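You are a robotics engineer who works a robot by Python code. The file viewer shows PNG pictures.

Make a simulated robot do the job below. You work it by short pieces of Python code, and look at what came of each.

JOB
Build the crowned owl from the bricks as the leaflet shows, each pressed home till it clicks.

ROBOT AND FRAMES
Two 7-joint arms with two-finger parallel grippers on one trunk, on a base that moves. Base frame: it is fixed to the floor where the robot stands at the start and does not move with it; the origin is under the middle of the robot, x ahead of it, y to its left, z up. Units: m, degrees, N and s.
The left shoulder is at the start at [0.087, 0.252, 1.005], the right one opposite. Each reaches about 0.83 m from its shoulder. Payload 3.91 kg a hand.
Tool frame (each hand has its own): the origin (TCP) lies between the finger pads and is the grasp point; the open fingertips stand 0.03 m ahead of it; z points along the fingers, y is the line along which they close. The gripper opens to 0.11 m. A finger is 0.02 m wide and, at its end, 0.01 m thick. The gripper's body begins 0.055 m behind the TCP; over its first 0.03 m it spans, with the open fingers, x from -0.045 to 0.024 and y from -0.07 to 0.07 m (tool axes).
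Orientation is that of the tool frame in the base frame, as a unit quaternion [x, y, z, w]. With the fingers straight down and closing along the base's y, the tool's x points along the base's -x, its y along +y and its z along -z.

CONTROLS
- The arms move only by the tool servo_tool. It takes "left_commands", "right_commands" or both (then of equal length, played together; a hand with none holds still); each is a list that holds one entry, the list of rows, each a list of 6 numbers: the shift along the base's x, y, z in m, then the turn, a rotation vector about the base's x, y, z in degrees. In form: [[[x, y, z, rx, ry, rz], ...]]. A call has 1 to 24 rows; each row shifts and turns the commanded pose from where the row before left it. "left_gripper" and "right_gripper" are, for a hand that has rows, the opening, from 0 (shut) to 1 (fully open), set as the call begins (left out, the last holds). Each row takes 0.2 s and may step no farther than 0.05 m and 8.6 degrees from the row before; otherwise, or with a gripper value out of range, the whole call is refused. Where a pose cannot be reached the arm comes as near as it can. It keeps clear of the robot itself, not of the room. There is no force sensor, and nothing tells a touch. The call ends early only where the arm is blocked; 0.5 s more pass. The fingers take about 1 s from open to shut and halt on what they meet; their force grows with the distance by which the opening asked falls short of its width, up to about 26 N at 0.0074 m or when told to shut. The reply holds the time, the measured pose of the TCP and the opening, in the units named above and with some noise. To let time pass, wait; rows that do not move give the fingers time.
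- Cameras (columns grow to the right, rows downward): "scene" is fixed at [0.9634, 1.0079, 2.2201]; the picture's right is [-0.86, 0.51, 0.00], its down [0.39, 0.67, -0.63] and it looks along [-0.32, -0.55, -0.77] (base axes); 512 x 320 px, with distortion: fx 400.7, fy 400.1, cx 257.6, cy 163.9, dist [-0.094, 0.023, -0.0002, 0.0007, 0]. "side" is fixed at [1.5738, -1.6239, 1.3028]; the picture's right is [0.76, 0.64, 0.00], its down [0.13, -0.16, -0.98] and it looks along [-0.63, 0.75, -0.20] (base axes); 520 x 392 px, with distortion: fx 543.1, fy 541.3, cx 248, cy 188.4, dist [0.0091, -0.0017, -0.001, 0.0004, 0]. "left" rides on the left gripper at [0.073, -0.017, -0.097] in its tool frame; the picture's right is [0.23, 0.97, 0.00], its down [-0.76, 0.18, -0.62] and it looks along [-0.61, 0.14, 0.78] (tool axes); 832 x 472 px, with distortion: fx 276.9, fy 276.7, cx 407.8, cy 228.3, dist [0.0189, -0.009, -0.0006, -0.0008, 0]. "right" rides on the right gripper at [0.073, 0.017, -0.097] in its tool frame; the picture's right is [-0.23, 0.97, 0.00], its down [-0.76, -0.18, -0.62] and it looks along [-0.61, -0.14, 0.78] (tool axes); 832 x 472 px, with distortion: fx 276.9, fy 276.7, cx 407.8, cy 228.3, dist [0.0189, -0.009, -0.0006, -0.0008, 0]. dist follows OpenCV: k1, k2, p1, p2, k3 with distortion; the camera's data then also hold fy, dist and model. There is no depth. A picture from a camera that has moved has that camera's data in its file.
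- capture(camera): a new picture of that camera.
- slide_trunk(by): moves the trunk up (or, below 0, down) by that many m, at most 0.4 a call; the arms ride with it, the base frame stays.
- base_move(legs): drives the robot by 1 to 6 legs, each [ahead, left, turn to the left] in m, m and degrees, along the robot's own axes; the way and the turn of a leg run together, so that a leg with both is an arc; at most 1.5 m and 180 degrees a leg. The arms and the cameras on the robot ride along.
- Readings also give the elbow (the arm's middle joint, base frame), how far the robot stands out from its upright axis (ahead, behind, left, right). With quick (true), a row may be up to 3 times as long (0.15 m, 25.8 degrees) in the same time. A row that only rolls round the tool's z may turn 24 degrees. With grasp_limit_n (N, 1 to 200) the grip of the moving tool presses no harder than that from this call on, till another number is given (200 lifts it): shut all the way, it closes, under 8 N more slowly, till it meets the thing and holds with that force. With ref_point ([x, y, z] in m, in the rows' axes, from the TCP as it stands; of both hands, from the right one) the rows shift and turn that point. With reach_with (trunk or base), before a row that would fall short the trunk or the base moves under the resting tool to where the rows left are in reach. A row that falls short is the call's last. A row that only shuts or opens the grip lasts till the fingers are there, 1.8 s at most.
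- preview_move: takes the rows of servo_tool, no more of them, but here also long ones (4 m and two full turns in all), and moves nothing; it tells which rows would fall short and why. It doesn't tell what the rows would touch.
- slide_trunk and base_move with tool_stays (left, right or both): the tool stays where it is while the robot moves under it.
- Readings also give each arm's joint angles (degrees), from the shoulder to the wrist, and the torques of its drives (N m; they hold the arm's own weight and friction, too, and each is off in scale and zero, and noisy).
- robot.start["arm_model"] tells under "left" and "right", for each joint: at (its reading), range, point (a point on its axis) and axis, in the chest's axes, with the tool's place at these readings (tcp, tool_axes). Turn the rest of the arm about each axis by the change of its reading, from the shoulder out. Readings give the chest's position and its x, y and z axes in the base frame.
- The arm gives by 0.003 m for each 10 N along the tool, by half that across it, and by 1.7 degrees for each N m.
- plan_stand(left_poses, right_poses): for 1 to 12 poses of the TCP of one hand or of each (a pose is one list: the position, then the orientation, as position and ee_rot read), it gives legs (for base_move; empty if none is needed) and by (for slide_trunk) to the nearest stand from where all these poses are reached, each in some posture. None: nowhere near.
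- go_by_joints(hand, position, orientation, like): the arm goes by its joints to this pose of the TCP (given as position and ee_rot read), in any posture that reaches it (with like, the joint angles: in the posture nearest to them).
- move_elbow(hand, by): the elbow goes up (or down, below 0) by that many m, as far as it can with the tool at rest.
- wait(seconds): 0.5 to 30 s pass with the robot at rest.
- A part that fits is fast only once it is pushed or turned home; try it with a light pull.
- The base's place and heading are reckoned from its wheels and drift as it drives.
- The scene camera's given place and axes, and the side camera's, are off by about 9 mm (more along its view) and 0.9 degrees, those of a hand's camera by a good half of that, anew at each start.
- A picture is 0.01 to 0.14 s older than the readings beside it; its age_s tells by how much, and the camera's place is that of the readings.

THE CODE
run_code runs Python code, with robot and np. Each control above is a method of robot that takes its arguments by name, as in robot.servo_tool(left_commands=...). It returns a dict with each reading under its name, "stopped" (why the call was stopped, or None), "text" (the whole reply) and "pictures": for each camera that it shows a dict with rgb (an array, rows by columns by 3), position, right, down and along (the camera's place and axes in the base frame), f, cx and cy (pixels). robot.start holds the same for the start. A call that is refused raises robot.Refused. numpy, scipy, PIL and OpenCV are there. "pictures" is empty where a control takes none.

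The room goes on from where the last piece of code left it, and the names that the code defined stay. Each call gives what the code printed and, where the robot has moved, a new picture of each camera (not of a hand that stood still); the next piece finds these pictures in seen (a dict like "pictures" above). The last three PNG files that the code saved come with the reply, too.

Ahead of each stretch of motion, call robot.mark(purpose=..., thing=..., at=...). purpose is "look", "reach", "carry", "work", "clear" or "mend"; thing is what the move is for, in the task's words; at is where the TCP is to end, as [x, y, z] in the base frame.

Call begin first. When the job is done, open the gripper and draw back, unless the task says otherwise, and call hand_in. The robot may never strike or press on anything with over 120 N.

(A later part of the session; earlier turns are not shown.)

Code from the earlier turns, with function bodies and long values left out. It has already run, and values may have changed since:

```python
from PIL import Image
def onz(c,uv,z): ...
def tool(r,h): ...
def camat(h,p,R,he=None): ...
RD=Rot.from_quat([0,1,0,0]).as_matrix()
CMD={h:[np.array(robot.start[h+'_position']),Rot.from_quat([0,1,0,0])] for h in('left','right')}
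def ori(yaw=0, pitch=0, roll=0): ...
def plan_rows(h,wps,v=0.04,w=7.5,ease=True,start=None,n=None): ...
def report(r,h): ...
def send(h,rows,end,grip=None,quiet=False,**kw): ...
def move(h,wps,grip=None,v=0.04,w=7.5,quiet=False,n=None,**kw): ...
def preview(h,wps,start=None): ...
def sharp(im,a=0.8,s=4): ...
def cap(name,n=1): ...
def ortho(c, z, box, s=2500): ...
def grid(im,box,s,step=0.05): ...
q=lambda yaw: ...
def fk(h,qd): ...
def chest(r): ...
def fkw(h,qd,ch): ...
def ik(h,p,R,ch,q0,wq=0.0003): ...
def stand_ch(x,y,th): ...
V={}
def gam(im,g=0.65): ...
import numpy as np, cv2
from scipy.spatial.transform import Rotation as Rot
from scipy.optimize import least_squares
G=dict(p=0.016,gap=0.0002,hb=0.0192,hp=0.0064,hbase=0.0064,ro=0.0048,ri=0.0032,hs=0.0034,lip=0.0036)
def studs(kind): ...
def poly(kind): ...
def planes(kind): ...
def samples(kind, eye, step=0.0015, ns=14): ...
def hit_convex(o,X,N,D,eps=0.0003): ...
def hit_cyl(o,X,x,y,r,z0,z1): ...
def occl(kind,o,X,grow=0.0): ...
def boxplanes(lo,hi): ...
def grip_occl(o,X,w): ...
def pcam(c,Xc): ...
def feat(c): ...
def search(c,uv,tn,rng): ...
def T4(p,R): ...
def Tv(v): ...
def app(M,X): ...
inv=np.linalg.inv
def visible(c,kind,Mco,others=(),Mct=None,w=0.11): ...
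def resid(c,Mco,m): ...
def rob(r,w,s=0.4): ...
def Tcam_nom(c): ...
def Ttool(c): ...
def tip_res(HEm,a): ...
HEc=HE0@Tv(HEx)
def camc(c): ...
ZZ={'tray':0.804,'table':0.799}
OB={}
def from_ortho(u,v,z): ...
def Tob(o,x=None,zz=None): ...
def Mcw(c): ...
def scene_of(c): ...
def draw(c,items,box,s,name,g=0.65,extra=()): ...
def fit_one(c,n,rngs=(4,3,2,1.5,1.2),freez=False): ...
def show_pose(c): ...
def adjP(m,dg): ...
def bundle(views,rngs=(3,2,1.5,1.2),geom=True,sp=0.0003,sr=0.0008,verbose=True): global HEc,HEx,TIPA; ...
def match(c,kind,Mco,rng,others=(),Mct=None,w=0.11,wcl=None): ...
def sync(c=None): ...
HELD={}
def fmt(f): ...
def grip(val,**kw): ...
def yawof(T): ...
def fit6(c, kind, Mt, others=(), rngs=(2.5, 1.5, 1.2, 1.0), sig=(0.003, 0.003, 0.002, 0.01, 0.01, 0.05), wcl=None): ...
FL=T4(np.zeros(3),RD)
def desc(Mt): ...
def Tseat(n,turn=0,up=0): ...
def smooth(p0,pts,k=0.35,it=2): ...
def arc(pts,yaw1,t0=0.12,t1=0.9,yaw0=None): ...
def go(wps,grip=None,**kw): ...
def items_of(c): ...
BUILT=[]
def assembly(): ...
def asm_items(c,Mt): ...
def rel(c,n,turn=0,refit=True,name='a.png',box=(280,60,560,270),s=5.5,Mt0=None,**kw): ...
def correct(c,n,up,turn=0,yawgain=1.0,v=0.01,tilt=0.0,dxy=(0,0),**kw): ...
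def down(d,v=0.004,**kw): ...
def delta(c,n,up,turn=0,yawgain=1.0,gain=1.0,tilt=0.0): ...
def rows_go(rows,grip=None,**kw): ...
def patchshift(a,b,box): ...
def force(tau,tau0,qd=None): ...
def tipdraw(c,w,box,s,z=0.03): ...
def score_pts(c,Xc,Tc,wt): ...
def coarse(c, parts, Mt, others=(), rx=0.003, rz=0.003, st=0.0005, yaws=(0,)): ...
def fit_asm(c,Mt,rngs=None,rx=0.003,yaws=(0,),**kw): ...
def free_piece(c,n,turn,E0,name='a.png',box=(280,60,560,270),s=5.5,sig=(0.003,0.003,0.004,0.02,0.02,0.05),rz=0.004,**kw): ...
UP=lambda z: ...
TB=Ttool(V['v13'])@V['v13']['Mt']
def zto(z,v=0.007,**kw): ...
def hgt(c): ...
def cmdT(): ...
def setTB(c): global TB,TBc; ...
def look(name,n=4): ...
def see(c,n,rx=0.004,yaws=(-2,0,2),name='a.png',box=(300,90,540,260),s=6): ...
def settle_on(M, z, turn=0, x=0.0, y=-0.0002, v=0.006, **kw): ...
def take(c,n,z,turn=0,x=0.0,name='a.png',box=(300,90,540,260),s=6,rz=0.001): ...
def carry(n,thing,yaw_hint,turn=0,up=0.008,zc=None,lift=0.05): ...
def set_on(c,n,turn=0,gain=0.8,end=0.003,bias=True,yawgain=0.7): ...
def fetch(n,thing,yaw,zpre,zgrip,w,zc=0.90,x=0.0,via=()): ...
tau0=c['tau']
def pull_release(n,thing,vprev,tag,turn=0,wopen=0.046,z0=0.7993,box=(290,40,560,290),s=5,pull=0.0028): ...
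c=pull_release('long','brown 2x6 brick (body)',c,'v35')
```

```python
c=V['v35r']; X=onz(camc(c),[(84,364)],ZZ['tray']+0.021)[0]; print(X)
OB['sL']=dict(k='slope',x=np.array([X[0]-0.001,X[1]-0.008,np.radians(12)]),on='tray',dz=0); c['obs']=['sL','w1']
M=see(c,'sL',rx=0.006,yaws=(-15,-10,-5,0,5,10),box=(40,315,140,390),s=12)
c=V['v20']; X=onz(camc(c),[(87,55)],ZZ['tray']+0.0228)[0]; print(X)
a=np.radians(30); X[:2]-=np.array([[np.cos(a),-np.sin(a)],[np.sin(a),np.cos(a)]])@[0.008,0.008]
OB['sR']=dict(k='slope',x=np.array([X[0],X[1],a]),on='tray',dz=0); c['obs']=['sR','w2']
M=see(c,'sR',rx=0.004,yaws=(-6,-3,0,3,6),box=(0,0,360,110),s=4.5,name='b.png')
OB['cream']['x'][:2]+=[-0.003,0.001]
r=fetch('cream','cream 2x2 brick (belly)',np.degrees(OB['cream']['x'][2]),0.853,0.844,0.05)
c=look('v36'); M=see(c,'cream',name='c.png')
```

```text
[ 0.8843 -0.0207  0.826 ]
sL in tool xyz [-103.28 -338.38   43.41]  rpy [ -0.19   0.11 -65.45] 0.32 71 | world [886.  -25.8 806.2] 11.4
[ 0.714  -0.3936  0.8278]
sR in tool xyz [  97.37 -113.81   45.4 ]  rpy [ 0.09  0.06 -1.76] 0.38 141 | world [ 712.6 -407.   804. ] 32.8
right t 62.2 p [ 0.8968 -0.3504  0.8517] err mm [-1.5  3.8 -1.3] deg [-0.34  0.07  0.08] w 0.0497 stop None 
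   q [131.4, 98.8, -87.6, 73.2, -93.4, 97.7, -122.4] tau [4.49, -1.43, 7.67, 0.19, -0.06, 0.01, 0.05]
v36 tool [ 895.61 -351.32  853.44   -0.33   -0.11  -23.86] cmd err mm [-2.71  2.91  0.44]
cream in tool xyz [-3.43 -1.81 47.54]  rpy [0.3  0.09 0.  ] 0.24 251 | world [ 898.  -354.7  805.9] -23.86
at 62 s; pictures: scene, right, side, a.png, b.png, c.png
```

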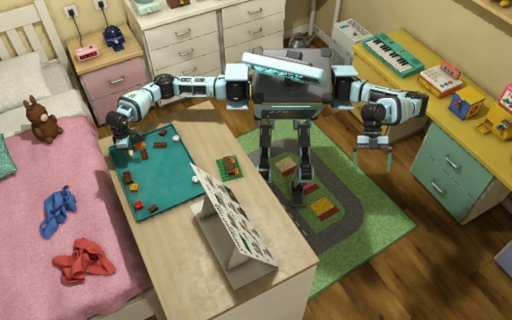

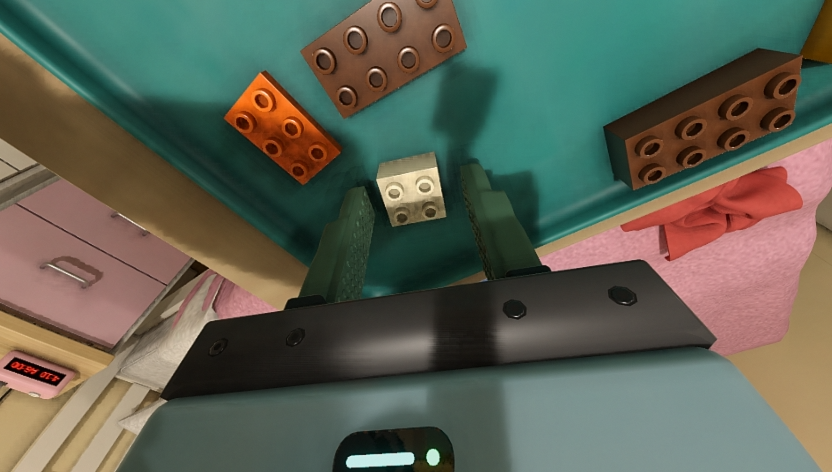

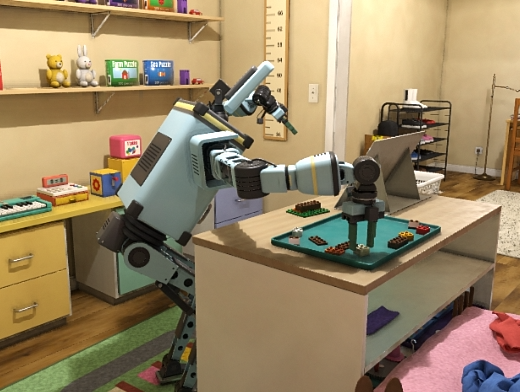

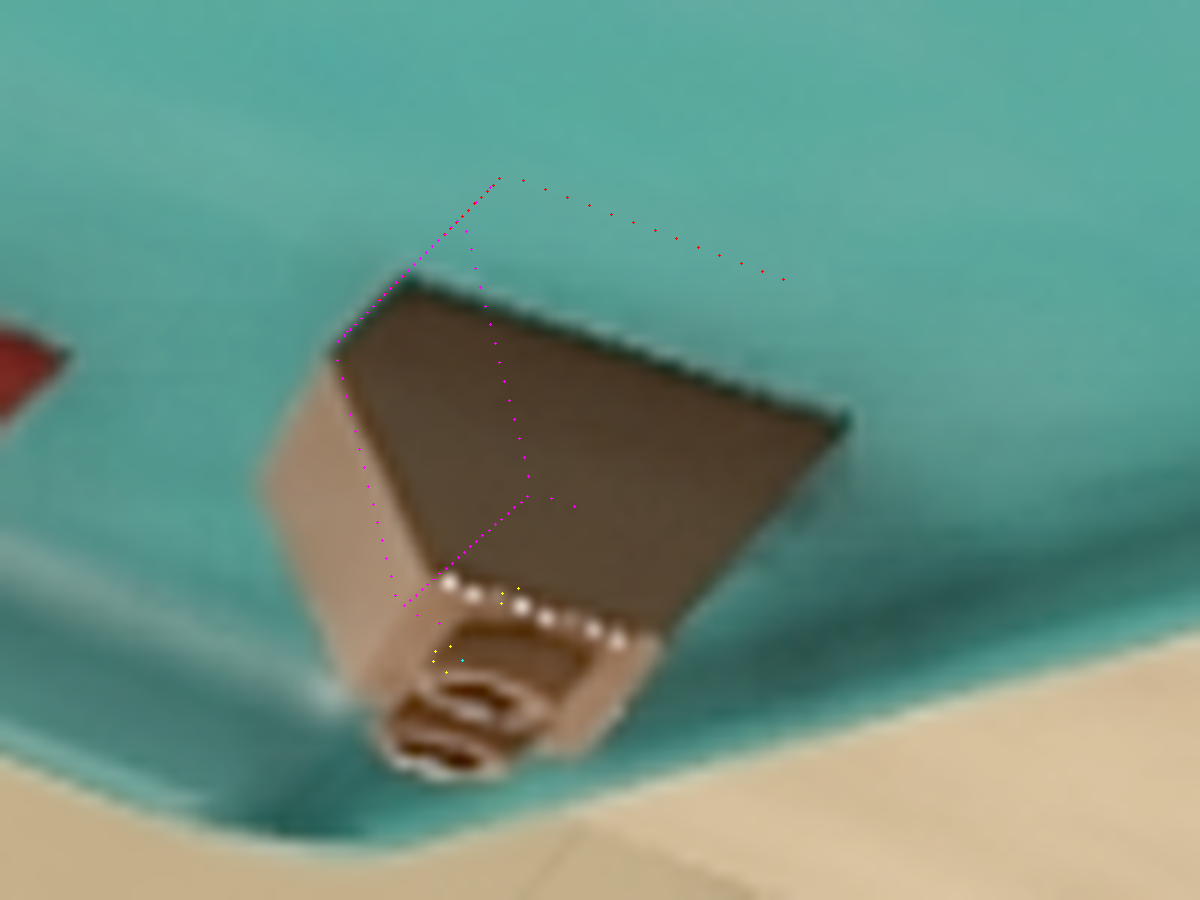

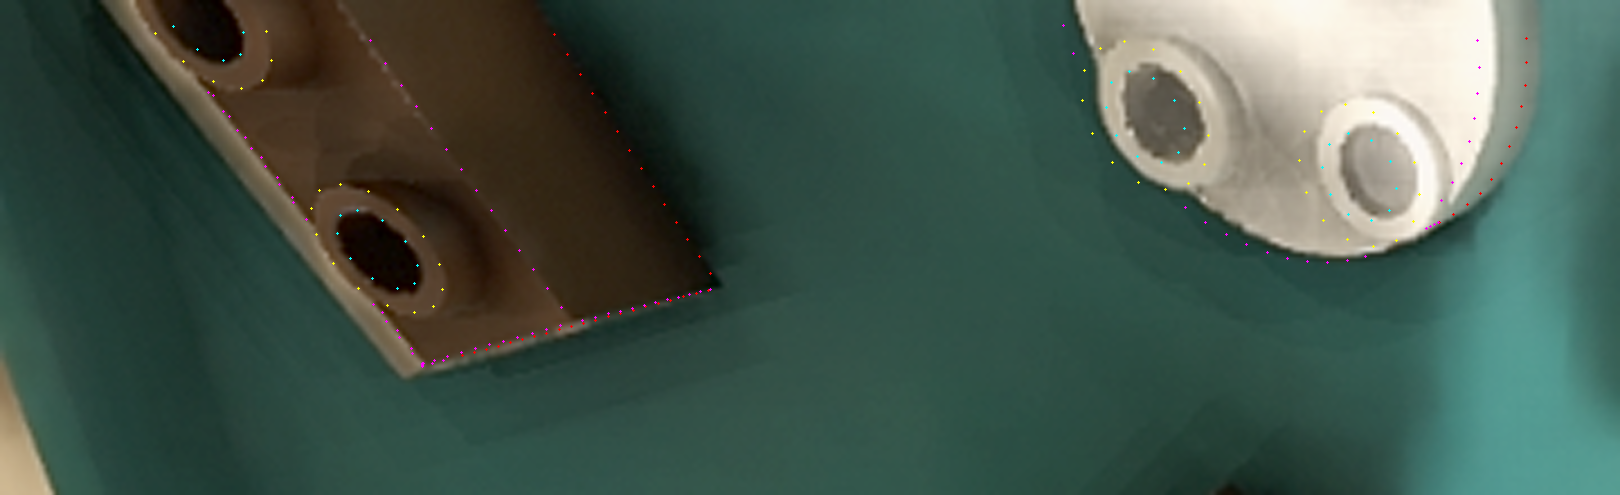

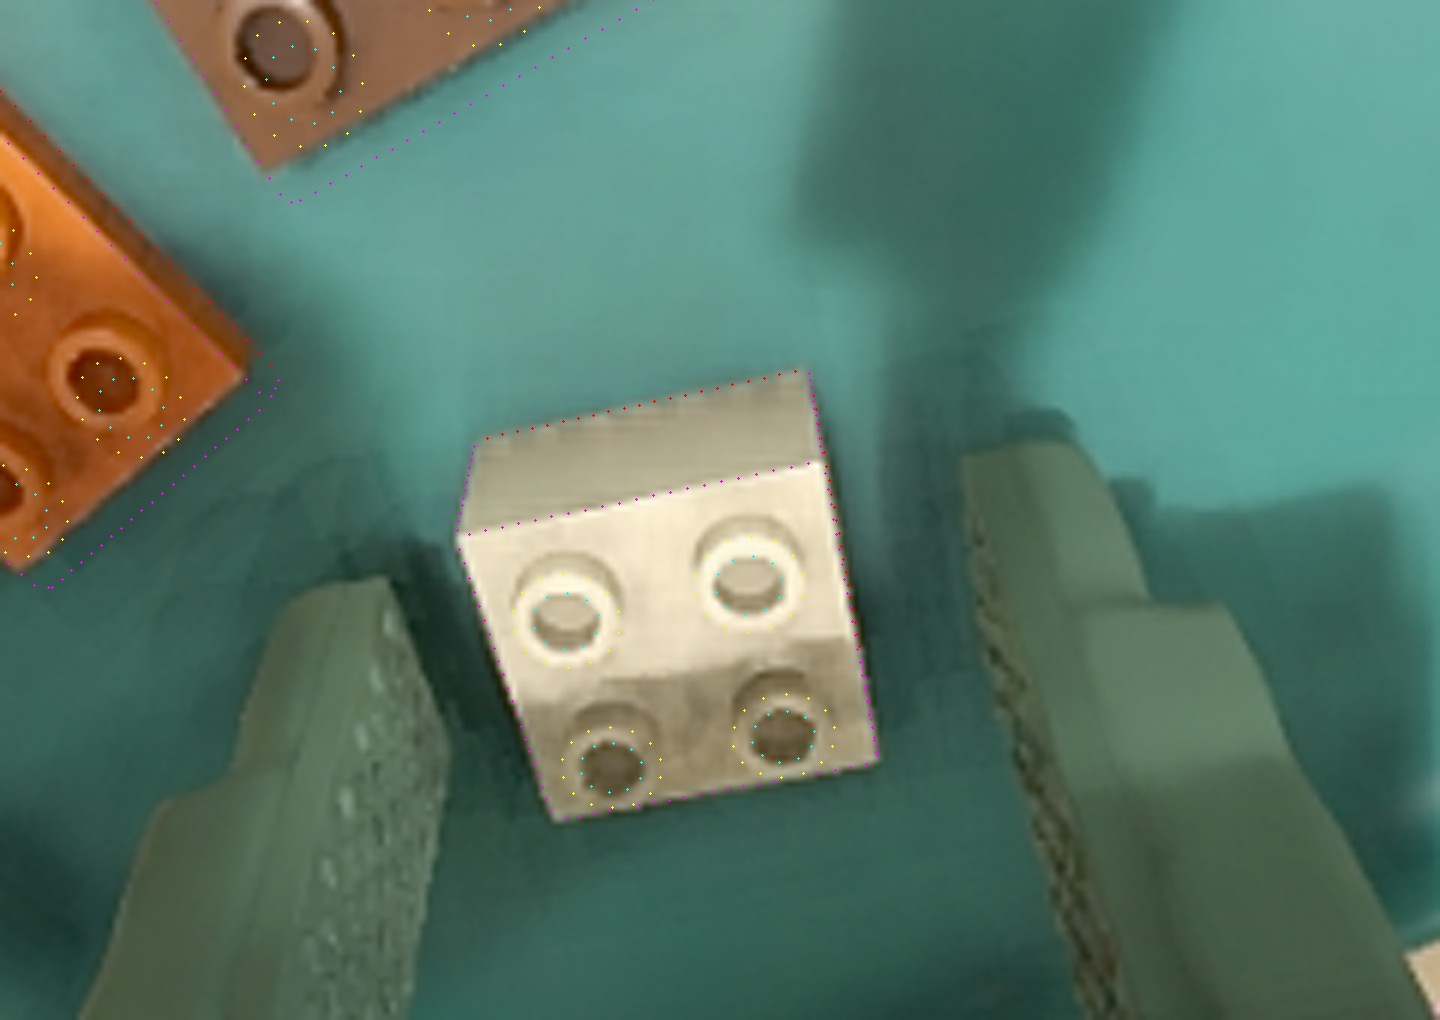

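```python
r=settle_on(M,0.039)
r=grip(0)
c=look('v37'); take(c,'cream',0.039,name=None)
if 0.029<c['w']<0.033:
    TBc[:2,3]+=[0.001,-0.0005]
    r=carry('cream','cream 2x2 brick (belly)',-13,up=0.009)
    c=look('v38'); Mt=rel(c,'cream',box=(250,70,570,290),s=4.8); print(hgt(c))
```

```text
step [ 2.47 -2.87 -8.54] 0.1
right t 63.1 p [ 0.8984 -0.3531  0.8426] err mm [-2.4  4.  -1.9] deg [-0.25 -0.06  0.1 ] w 0.0497 stop None 
   q [130.5, 98.9, -88.6, 72.6, -92.9, 96.0, -123.2] tau [4.23, -1.19, 7.76, -0.3, -0.09, 0.14, -0.03]
right t 63.6 p [ 0.8986 -0.3534  0.8429] err mm [-2.2  3.7 -1.6] deg [-0.25 -0.06 -0.02] w 0.0306 stop None 
   q [130.5, 98.9, -88.5, 72.5, -92.9, 96.0, -123.2] tau [4.09, -1.16, 7.47, -0.13, 0.03, 0.07, 0.02]
v37 tool [ 898.93 -353.1   843.75   -0.31   -0.12  -23.87] cmd err mm [-1.86  4.   -0.72]
held cream in tool xyz [-0.04 -0.21 39.01]  rpy [ 0.05 -0.   -0.  ] 0.23 190
to [ 0.5341 -0.0534  0.879 ] -13.15 over 0.914
right t 67.1 p [ 0.5324 -0.0508  0.877 ] err mm [-1.7  2.6 -2. ] deg [ 0.33 -0.15 -0.17] w 0.0302 stop None 
   q [130.6, 66.3, -83.1, 131.2, -80.9, 97.2, -41.4] tau [10.88, -0.25, 6.9, -1.07, 0.0, -0.05, 0.01]
v38 tool [532.88 -51.04 878.18   0.05   0.16 -13.41] cmd err mm [-1.21  2.37 -0.78]
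base in world [533.15 -52.62 798.97] [ -0.15   0.23 -13.19] {'base': (0.33, 681), 'oA': (0.36, 127), 'oB': (0.31, 128), 'long': (0.39, 297)}
held in tool xyz [ 0.11 -0.12 38.76]  rpy [ 0.23  0.45 -0.19] 0.35 190
piece off its seat mm [-1.    1.28  8.45] deg [ 0.43  0.38 -0.41]
79.21
at 67 s; pictures: scene, right, side, a.png
```

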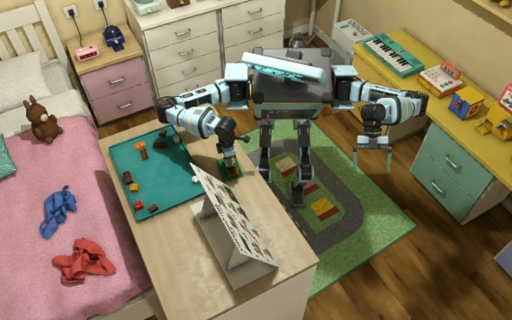

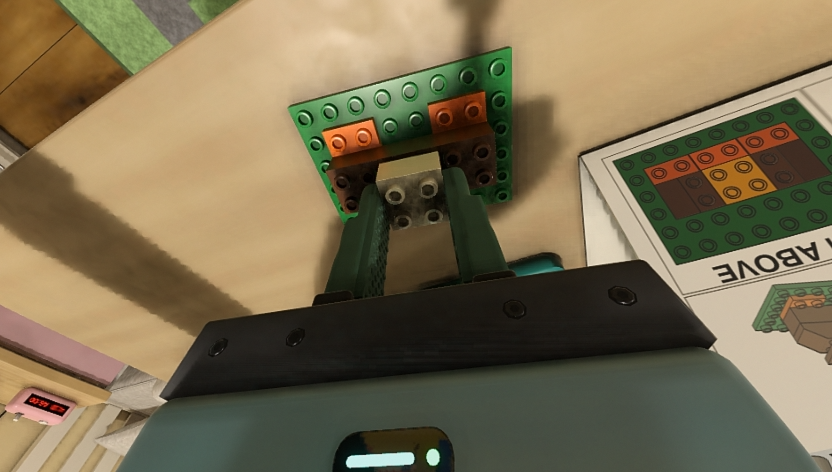

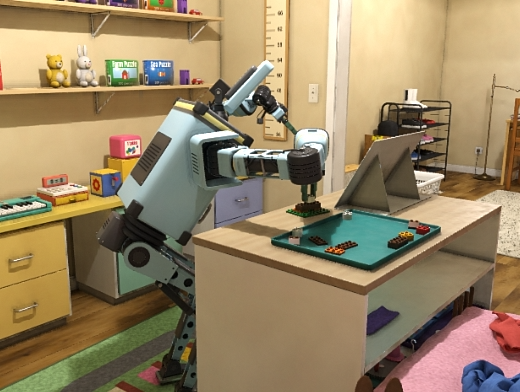

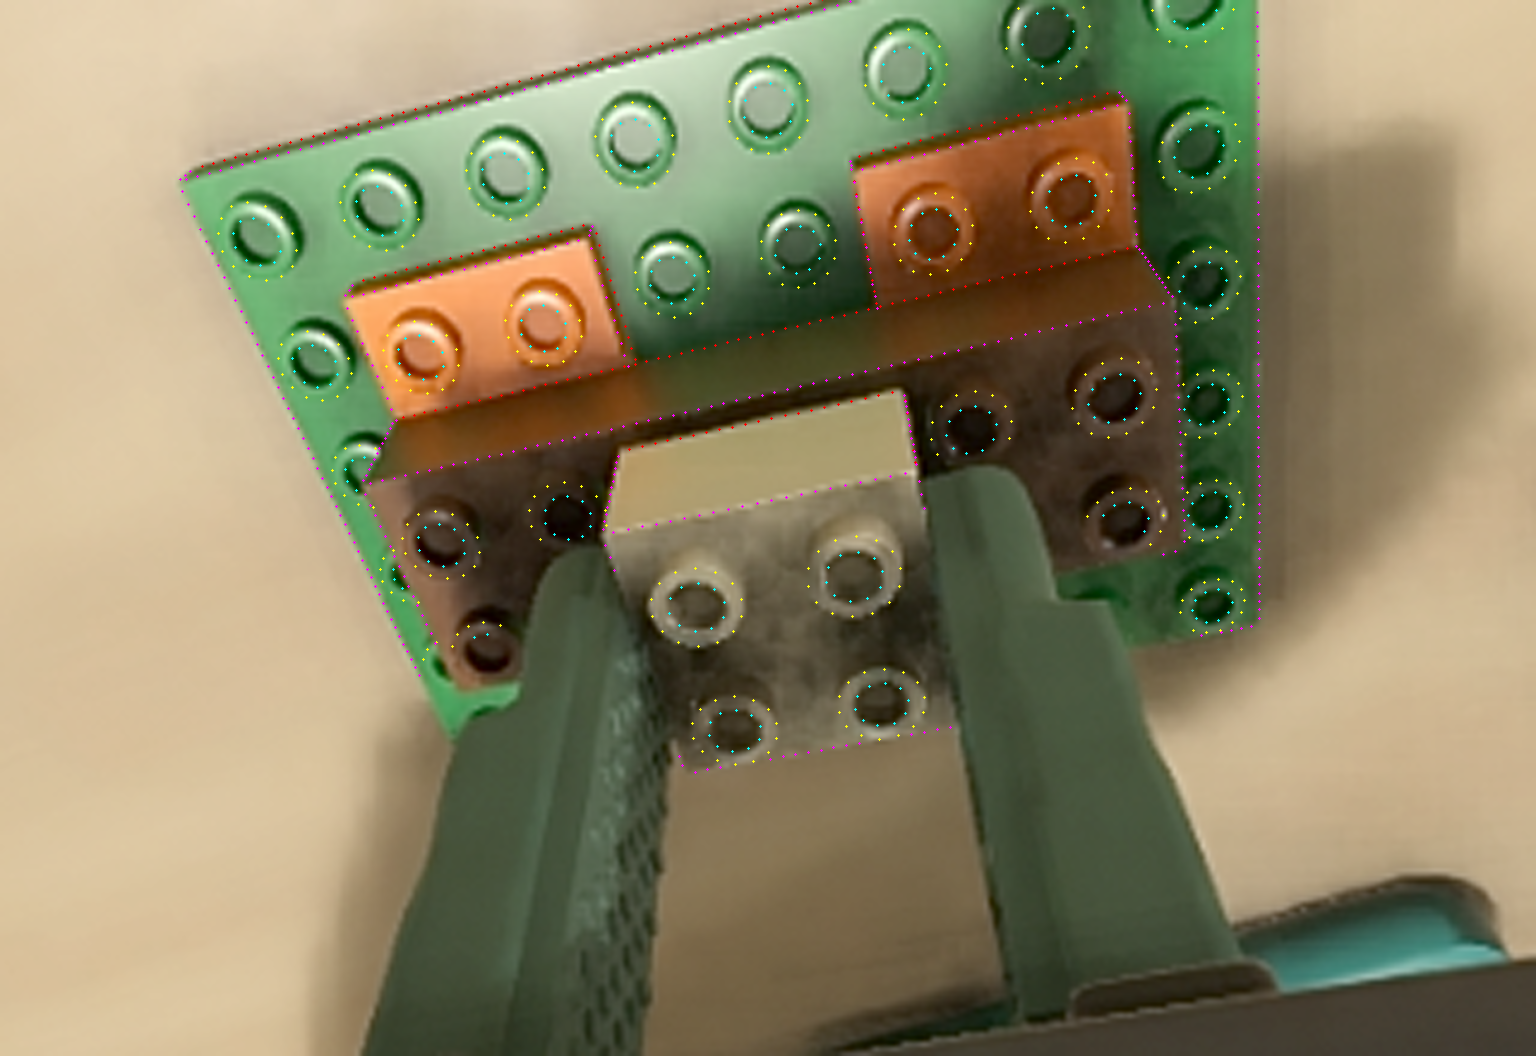

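```python
def seat_press(c,n,thing,tag,turn=0,depth=0.0145,box=(250,70,570,290),s=4.8,gain=0.85,wopen=0.046,tol=0.0006,release=True,bias=False):
    global tau0,Z0
    tau0=c['tau']; Z0=c['cmd'][2,3]-hgt(c)*1e-3
    r=set_on(c,n,turn,gain=gain,end=0.0035,bias=bias)
    c=look(tag+'s'); Mt=rel(c,n,turn,box=box,s=s); print('set:',hgt(c),force(c['tau'],tau0)); E=c['E']
    if np.hypot(E[0,3],E[1,3])>tol or abs(yawof(E))>1.2: print('NOT LINED UP'); return c
    return press(c,n,thing,tag,turn,depth,box,s,wopen,release)
def press(c,n,thing,tag,turn=0,depth=0.0145,box=(250,70,570,290),s=4.8,wopen=0.046,release=True):
    robot.mark(purpose='work',thing=thing+': press home and light pull',at=(CMD['right'][0]-[0,0,0.0035]).tolist())
    h0=hgt(c); r=down(depth,v=0.0035)
    c=look(tag+'h'); Mt=rel(c,n,turn,box=box,s=s,name='b.png'); print('pressed:',hgt(c),'travel',round(h0-hgt(c),2),force(c['tau'],tau0))
    if c['E'][2,3]>0.0007 or not release: print('stop before the pull'); return c
    return pull_release(n,thing,c,tag,turn,wopen,Z0,box,s)
c=seat_press(c,'cream','cream 2x2 brick (belly)','v39')
```

```text
shift [ 0.57 -1.26 -2.95] [-0.   -0.    0.29]
right t 67.9 p [ 0.5347 -0.0518  0.8732] err mm [ 0.   2.9 -0.8] deg [ 0.23 -0.03  0.01] w 0.0302 stop None 
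   q [130.1, 66.7, -83.3, 131.5, -81.4, 96.8, -42.1] tau [10.43, -0.64, 6.45, -1.28, -0.04, -0.03, 0.06]
v39s tool [532.48 -53.04 873.22   0.05   0.05 -12.85] cmd err mm [-2.17  1.64 -0.79]
base in world [532.3  -53.37 797.95] [ -0.12   0.14 -13.13] {'base': (0.34, 687), 'oA': (0.37, 129), 'oB': (0.32, 126), 'long': (0.4, 280)}
held in tool xyz [ 0.21 -0.08 38.78]  rpy [ 0.35  0.83 -0.17] 0.33 188
piece off its seat mm [-0.22  0.24  4.49] deg [0.51 0.75 0.11]
set: 75.27 [-0.3 -0.2  1.5]
right t 69.1 p [ 0.5328 -0.0511  0.8689] err mm [-1.9  3.6  9.4] deg [ 0.44 -0.17  0.01] w 0.0307 stop None 
   q [129.2, 66.7, -83.3, 131.6, -82.4, 96.4, -42.1] tau [3.3, -0.26, 0.66, -0.04, -0.22, -0.61, -0.03]
v39h tool [532.43 -52.31 870.11   0.34  -0.01 -12.95] cmd err mm [-2.23  2.37 10.6 ]
base in world [532.4  -52.45 799.1 ] [ -0.05   0.21 -13.13] {'base': (0.32, 679), 'oA': (0.35, 129), 'oB': (0.33, 126), 'long': (0.38, 266)}
held in tool xyz [ 0.19 -0.08 38.72]  rpy [0.27 1.05 0.16] 0.31 192
piece off its seat mm [-0.3   0.27  0.28] deg [0.65 0.83 0.34]
pressed: 71.0 travel 4.27 [ 0.8 -2.5 24.9]
right t 70.2 p [ 0.5326 -0.054   0.8723] err mm [-2.1  0.7 -1.2] deg [ 0.11 -0.01  0.01] w 0.0303 stop None 
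   q [129.4, 66.7, -82.8, 131.8, -81.6, 96.9, -41.9] tau [11.24, 0.36, 7.04, -1.1, 0.02, 0.08, 0.06]
v39p tool [532.44 -53.3  873.41   0.08   0.05 -12.78] cmd err mm [-2.22  1.38 -0.14]
base in world [532.29 -53.75 802.35] [ -0.24   0.23 -12.93] {'base': (0.37, 675), 'oA': (0.36, 130), 'oB': (0.39, 127), 'long': (0.37, 257)}
held in tool xyz [ 0.22 -0.07 38.72]  rpy [0.24 1.18 0.16] 0.31 190
piece off its seat mm [-0.34  0.32  0.34] deg [0.56 0.99 0.32]
pull: tool over base 71.06 was 71.0 [-0.4  0.6 -1.1]
right t 70.8 p [ 0.5331 -0.0526  0.8701] err mm [-1.6  2.1 -0.6] deg [ 0.23 -0.03  0.01] w 0.0303 stop None 
   q [129.1, 66.8, -82.9, 131.8, -82.1, 96.6, -42.0] tau [10.43, 0.25, 6.75, -1.56, -0.09, -0.06, -0.03]
right t 71.4 p [ 0.5332 -0.0526  0.8701] err mm [-1.5  2.1 -0.6] deg [ 0.23 -0.03  0.01] w 0.0456 stop None 
   q [129.1, 66.8, -82.9, 131.8, -82.1, 96.6, -42.0] tau [11.11, 0.0, 6.65, -1.33, 0.07, 0.04, 0.0]
v39r tool [533.8  -53.33 869.36   0.13  -0.   -12.86] cmd err mm [-0.86  1.34 -1.39]
base in world [533.78 -53.62 797.99] [ -0.07   0.19 -13.04] {'base': (0.32, 667), 'oA': (0.38, 130), 'oB': (0.31, 127), 'long': (0.41, 257)}
piece in tool xyz [ 0.31 -0.   38.65]  rpy [0.18 0.84 0.11] | off its seat mm [-0.47  0.33  0.71] deg [0.38 0.65 0.29] 0.27 248
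71.37
TB [ 0.5338 -0.0536  0.7988] -13.04 in cmd frame [ 0.5346 -0.0551  0.7994] -13.05
at 71 s; pictures: scene, right, side, b.png, a.png
```

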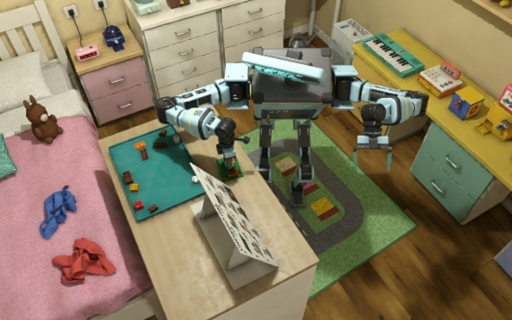

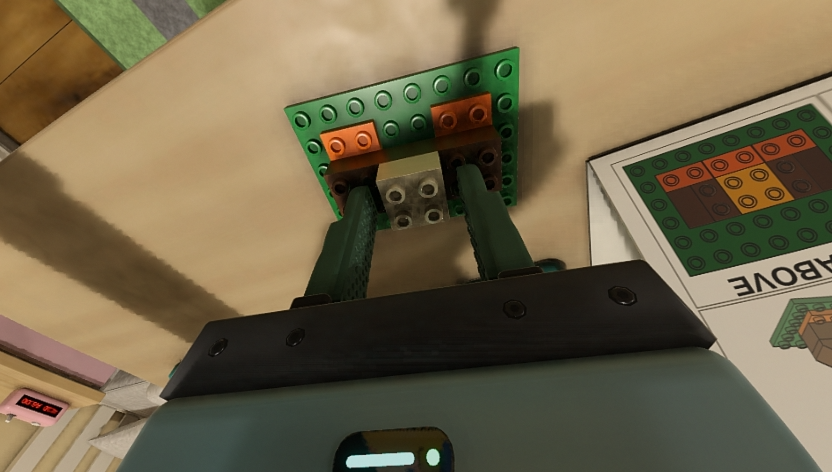

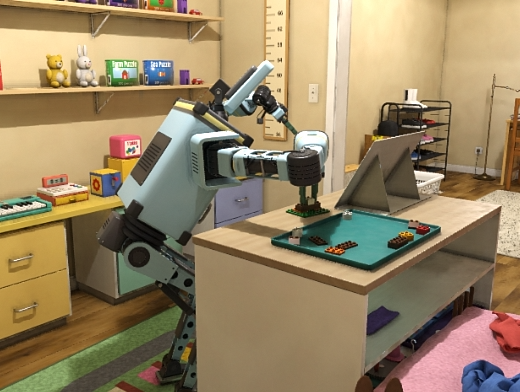

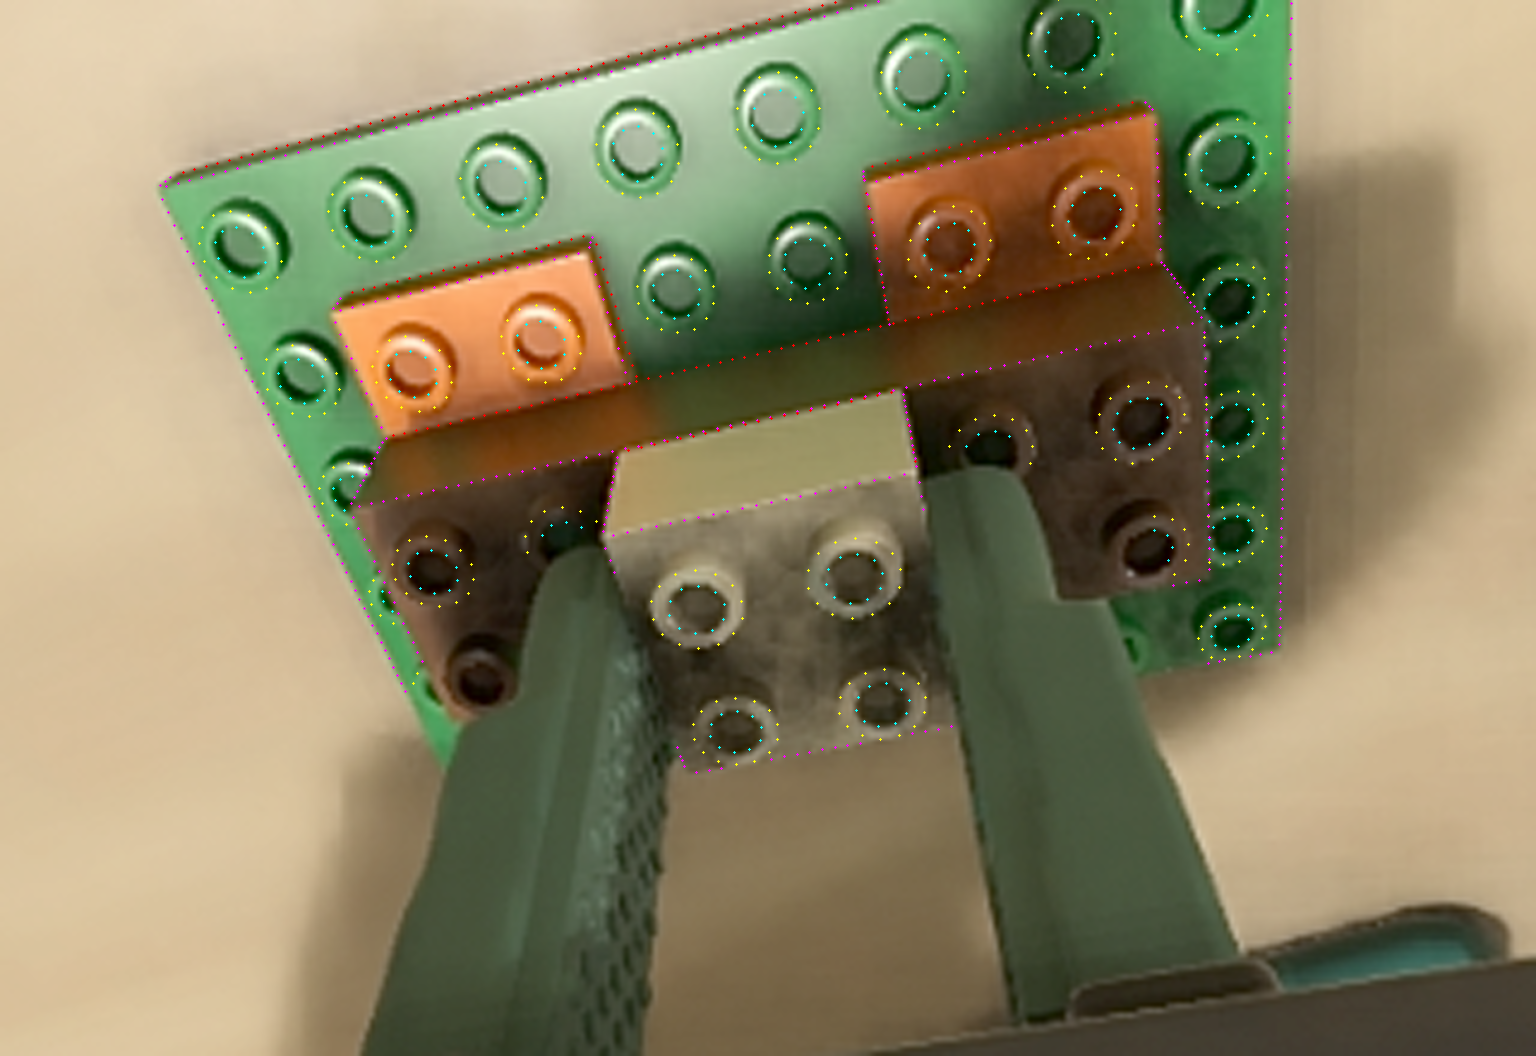

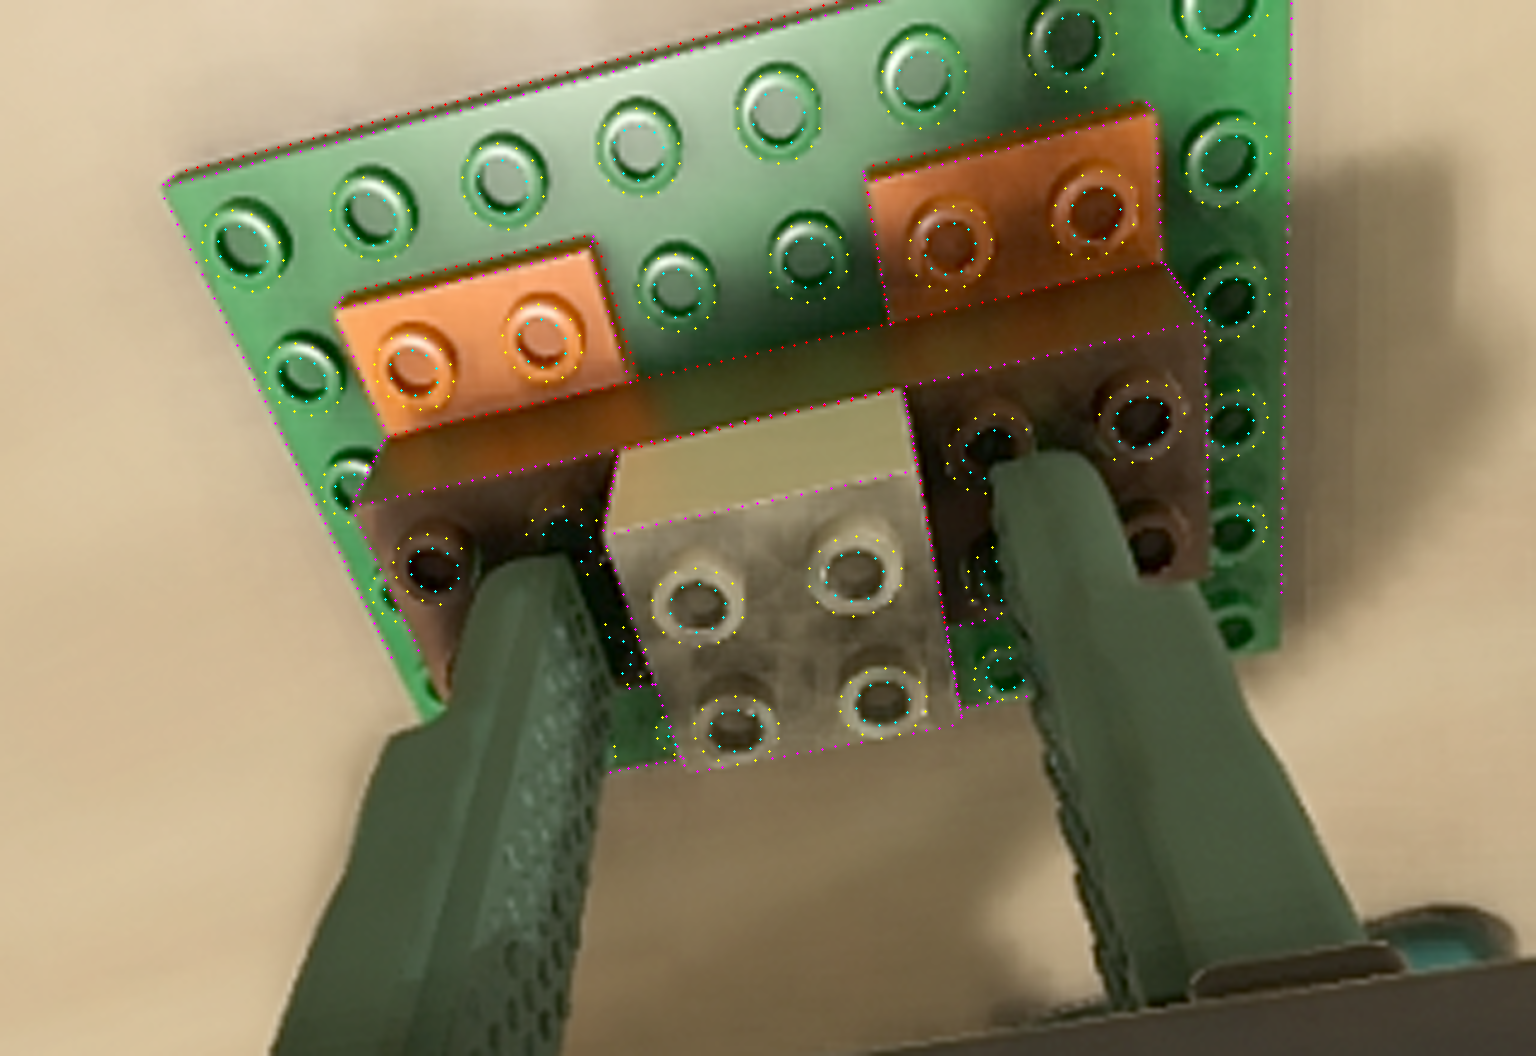

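```python
def untilt(M):
    return T4(M[:3,3],RD.T@Rot.from_euler('z',yawof(FL@M),degrees=True).as_matrix())
def rel(c,n,turn=0,refit=True,name='a.png',box=(280,60,560,270),s=5.5,Mt0=None,**kw):
    Mt,info=fit_asm(c,inv(Ttool(c))@TB if Mt0 is None else Mt0,**kw); c['Mt']=Mt
    W=Ttool(c)@Mt; print('base in world',(W[:3,3]*1e3).round(2),Rot.from_matrix(W[:3,:3]).as_euler('xyz',degrees=True).round(2),info)
    if n in HELD:
        if refit:
            f=fit6(c,OB[n]['k'],untilt(HELD[n]),[(k,inv(HEc)@Mt@T) for _,k,T in assembly()],rngs=(2,1.5,1.2,1.0),sig=(0.002,0.002,0.001,0.006,0.006,0.02)); HELD[n]=f[0]; print('held',desc(f[0]),round(f[1],2),f[2])
        E=inv(Mt@Tseat(n,turn))@HELD[n]; c['E']=E
        print('piece off its seat mm',(E[:3,3]*1e3).round(2),'deg',Rot.from_matrix(E[:3,:3]).as_euler('xyz',degrees=True).round(2))
    if name: draw(c,asm_items(c,Mt),box,s,name)
    return Mt
c=V['v35r']; uv=(np.array([(408,275),(852,417),(331,352),(438,576),(665,645),(257,480),(580,755)])+.5)/12-.5+[40,315]
def f(x):
    a=0.01586;H=0.0188;T=Tob(OB['sL'],x[:3])
    X=np.array([(-a,-a,0),(-a,a,0),(-a,-a,x[3]),(-a,x[4],H),(-a,a,H),(a,-a,x[3]),(a,a,H)])
    return (pcam(c,app(Mcw(c)@T,X))-uv).ravel()
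s=least_squares(f,[0.9,-0.01,0.2,0.005,0.0],x_scale=[1e-3,1e-3,0.02,1e-3,1e-3]); print(s.x,np.degrees(s.x[2]),s.fun.round(1))
OB['sL']['x']=s.x[:3]; G['lip']=0.0062
c['obs']=['sL']; M=see(c,'sL',rx=0.002,box=(40,315,140,390),s=12)
c=V['v20']; M=see(c,'sR',rx=0.002,box=(0,0,360,110),s=4.5,name='b.png')
box=(0.62,0.80,-0.47,-0.28)
Image.fromarray(grid(gam(ortho(camc(V['v20']),0.817,box,6000),0.6),box,6000,0.02)).save('c.png')
```

```text
[ 0.9107 -0.0196  0.2967  0.0065  0.0006] 16.997690941875437 [-0.5 -0.4  0.7  0.3 -0.3 -0.4 -0.   0.1  0.3  0.1 -0.1  0.  -0.   0.7]
sL in tool xyz [-113.79 -358.98   43.59]  rpy [ -0.18   0.11 -59.87] 0.22 100 | world [908.4 -20.3 806. ] 16.98
sR in tool xyz [  96.73 -111.7    43.08]  rpy [ 0.02  0.02 -1.53] 0.41 149 | world [ 712.  -404.9  806.3] 33.03
at 71 s; pictures: a.png, b.png, c.png
```

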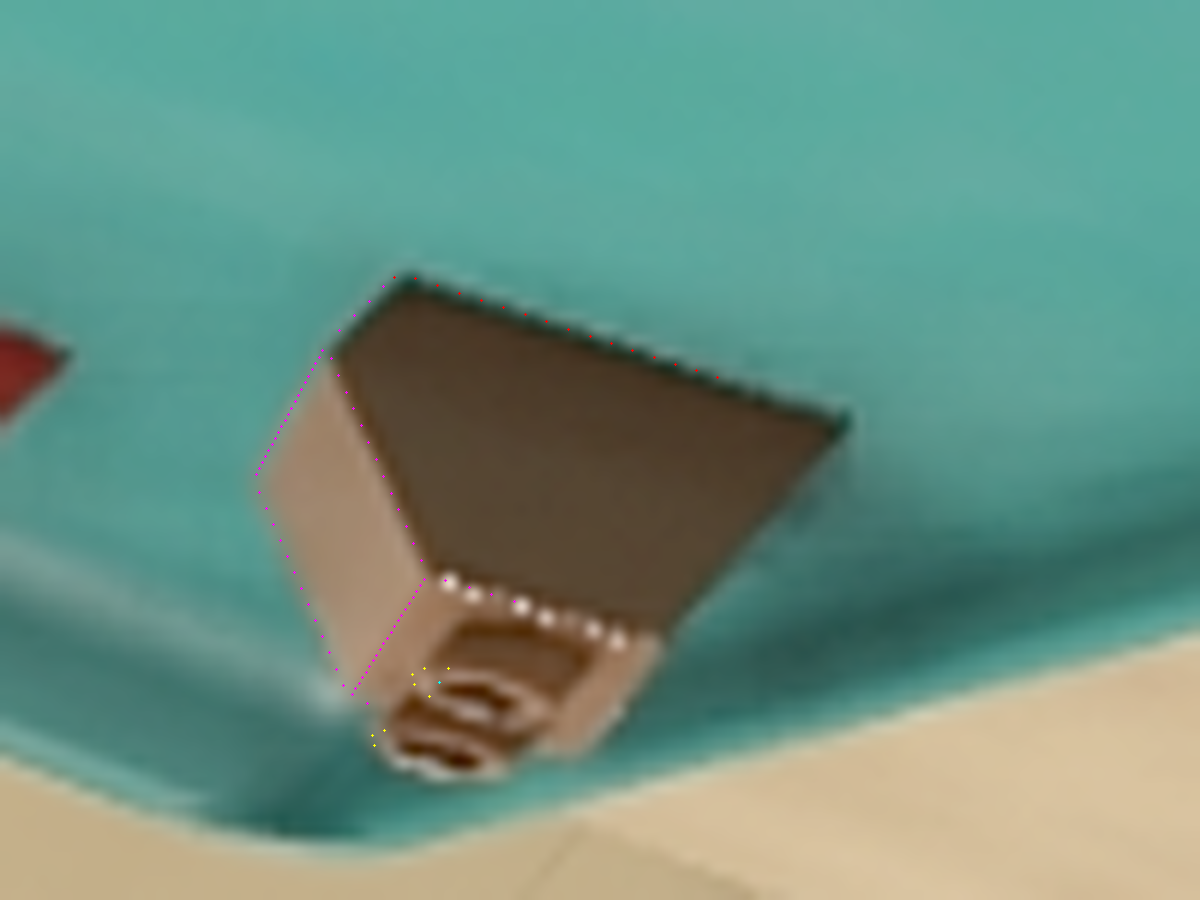

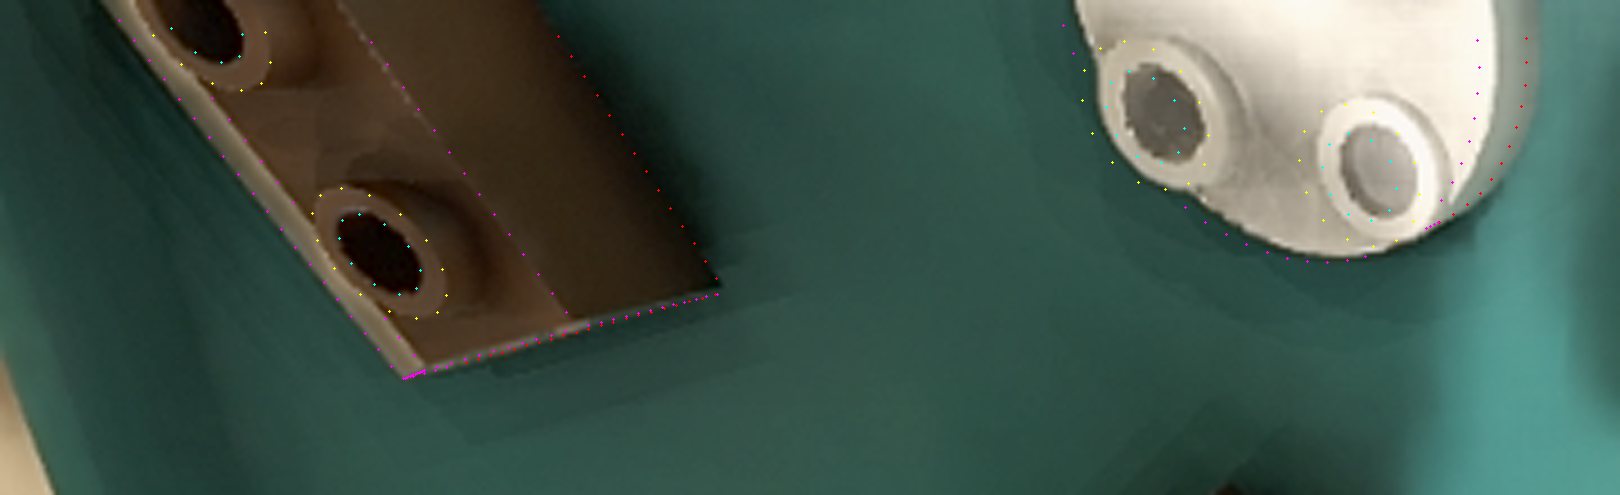

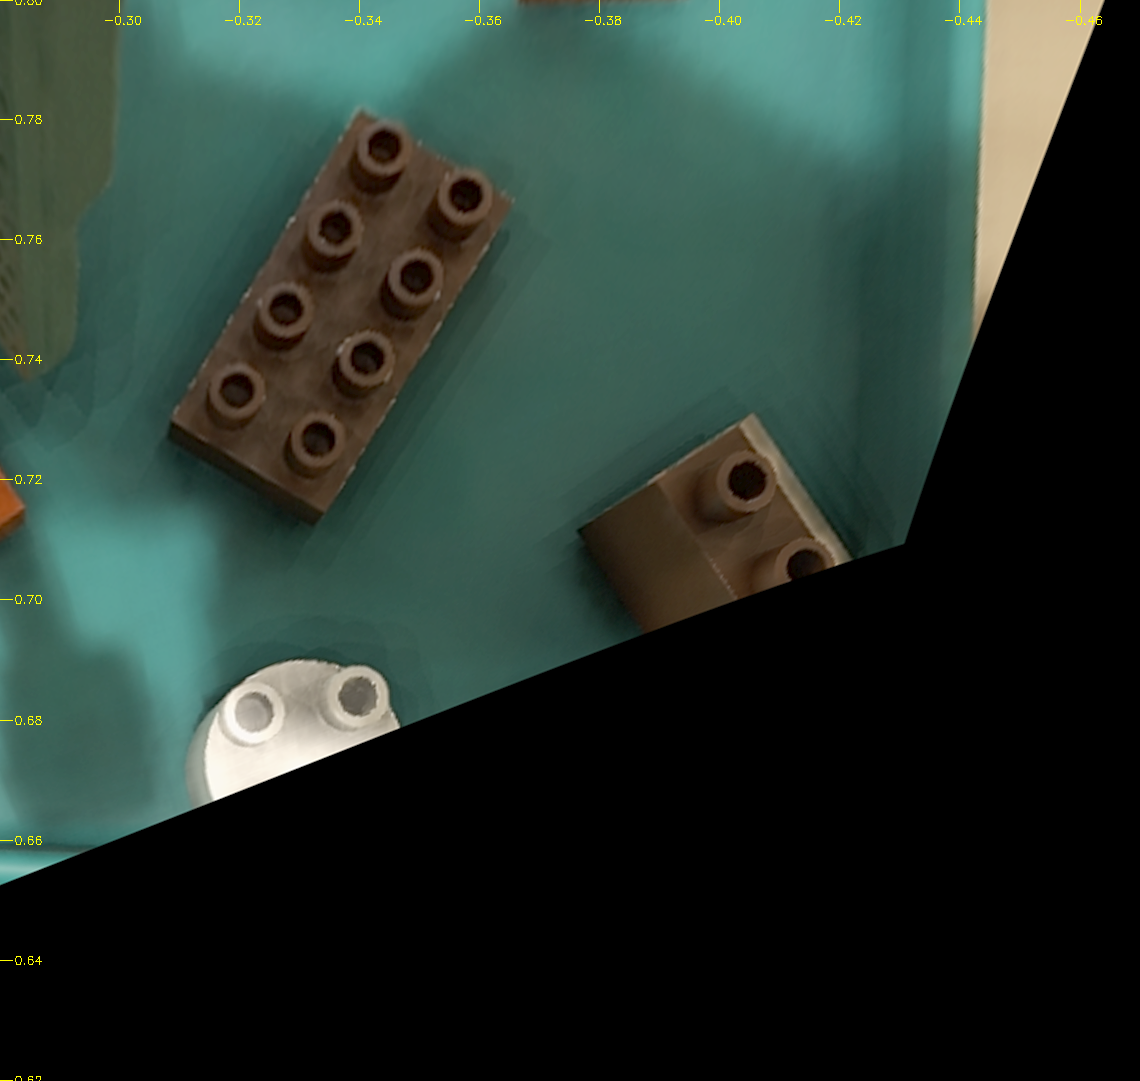

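```python
def carry(n,thing,yaw_hint,turn=0,up=0.008,zc=None,lift=0.05,off=(0,0),via=(),t0=0.12,t1=0.9):
    Tg=TBc@T4([off[0],off[1],0],np.eye(3))@Tseat(n,turn,up)@inv(untilt(HELD[n])); g=Tg[:3,3]; yw=yawof(Tg[:3,:3]@RD.T); yw=yaw_hint+(yw-yaw_hint+180)%360-180
    p0=CMD['right'][0]; zc=zc or max(p0[2]+lift,g[2]+0.035); print('to',g,round(yw,2),'over',round(zc,3))
    assert abs(yw-yaw_hint)<15
    robot.mark(purpose='carry',thing=thing,at=(g-[0,0,up]).tolist())
    return go(arc([[p0[0],p0[1],p0[2]+lift]]+list(via)+[[g[0],g[1],zc],g],yw,t0,t1))
OB['sR']['x'][:2]+=[0.0,-0.001]
r=fetch('sR','first brown slope (right wing)',np.degrees(OB['sR']['x'][2])-90,0.861,0.843,0.042,zc=0.925,x=-0.003)
c=look('v40'); M=see(c,'sR',rx=0.005,box=(260,70,560,290),s=5)
box=(0.63,0.77,-0.47,-0.33)
Image.fromarray(grid(gam(ortho(camc(c),0.817,box,7000),0.6),box,7000,0.02)).save('b.png')
```

```text
right t 74.5 p [ 0.7097 -0.3993  0.8593] err mm [-0.6  4.1 -1.7] deg [ 0.21  0.15 -0.16] w 0.0416 stop None 
   q [117.9, 131.2, -79.0, 119.5, -82.9, 92.0, -74.6] tau [-3.5, 2.35, 7.71, -0.97, -0.05, 0.03, 0.04]
v40 tool [ 708.84 -400.22  861.16   -0.21    0.24  -57.22] cmd err mm [-1.48  3.17  0.16]
sR in tool xyz [-5.69 -1.93 55.07]  rpy [-0.26 -0.18 90.91] 0.3 224 | world [ 710.  -406.   806.1] 33.69
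at 74 s; pictures: scene, right, side, a.png, b.png
```

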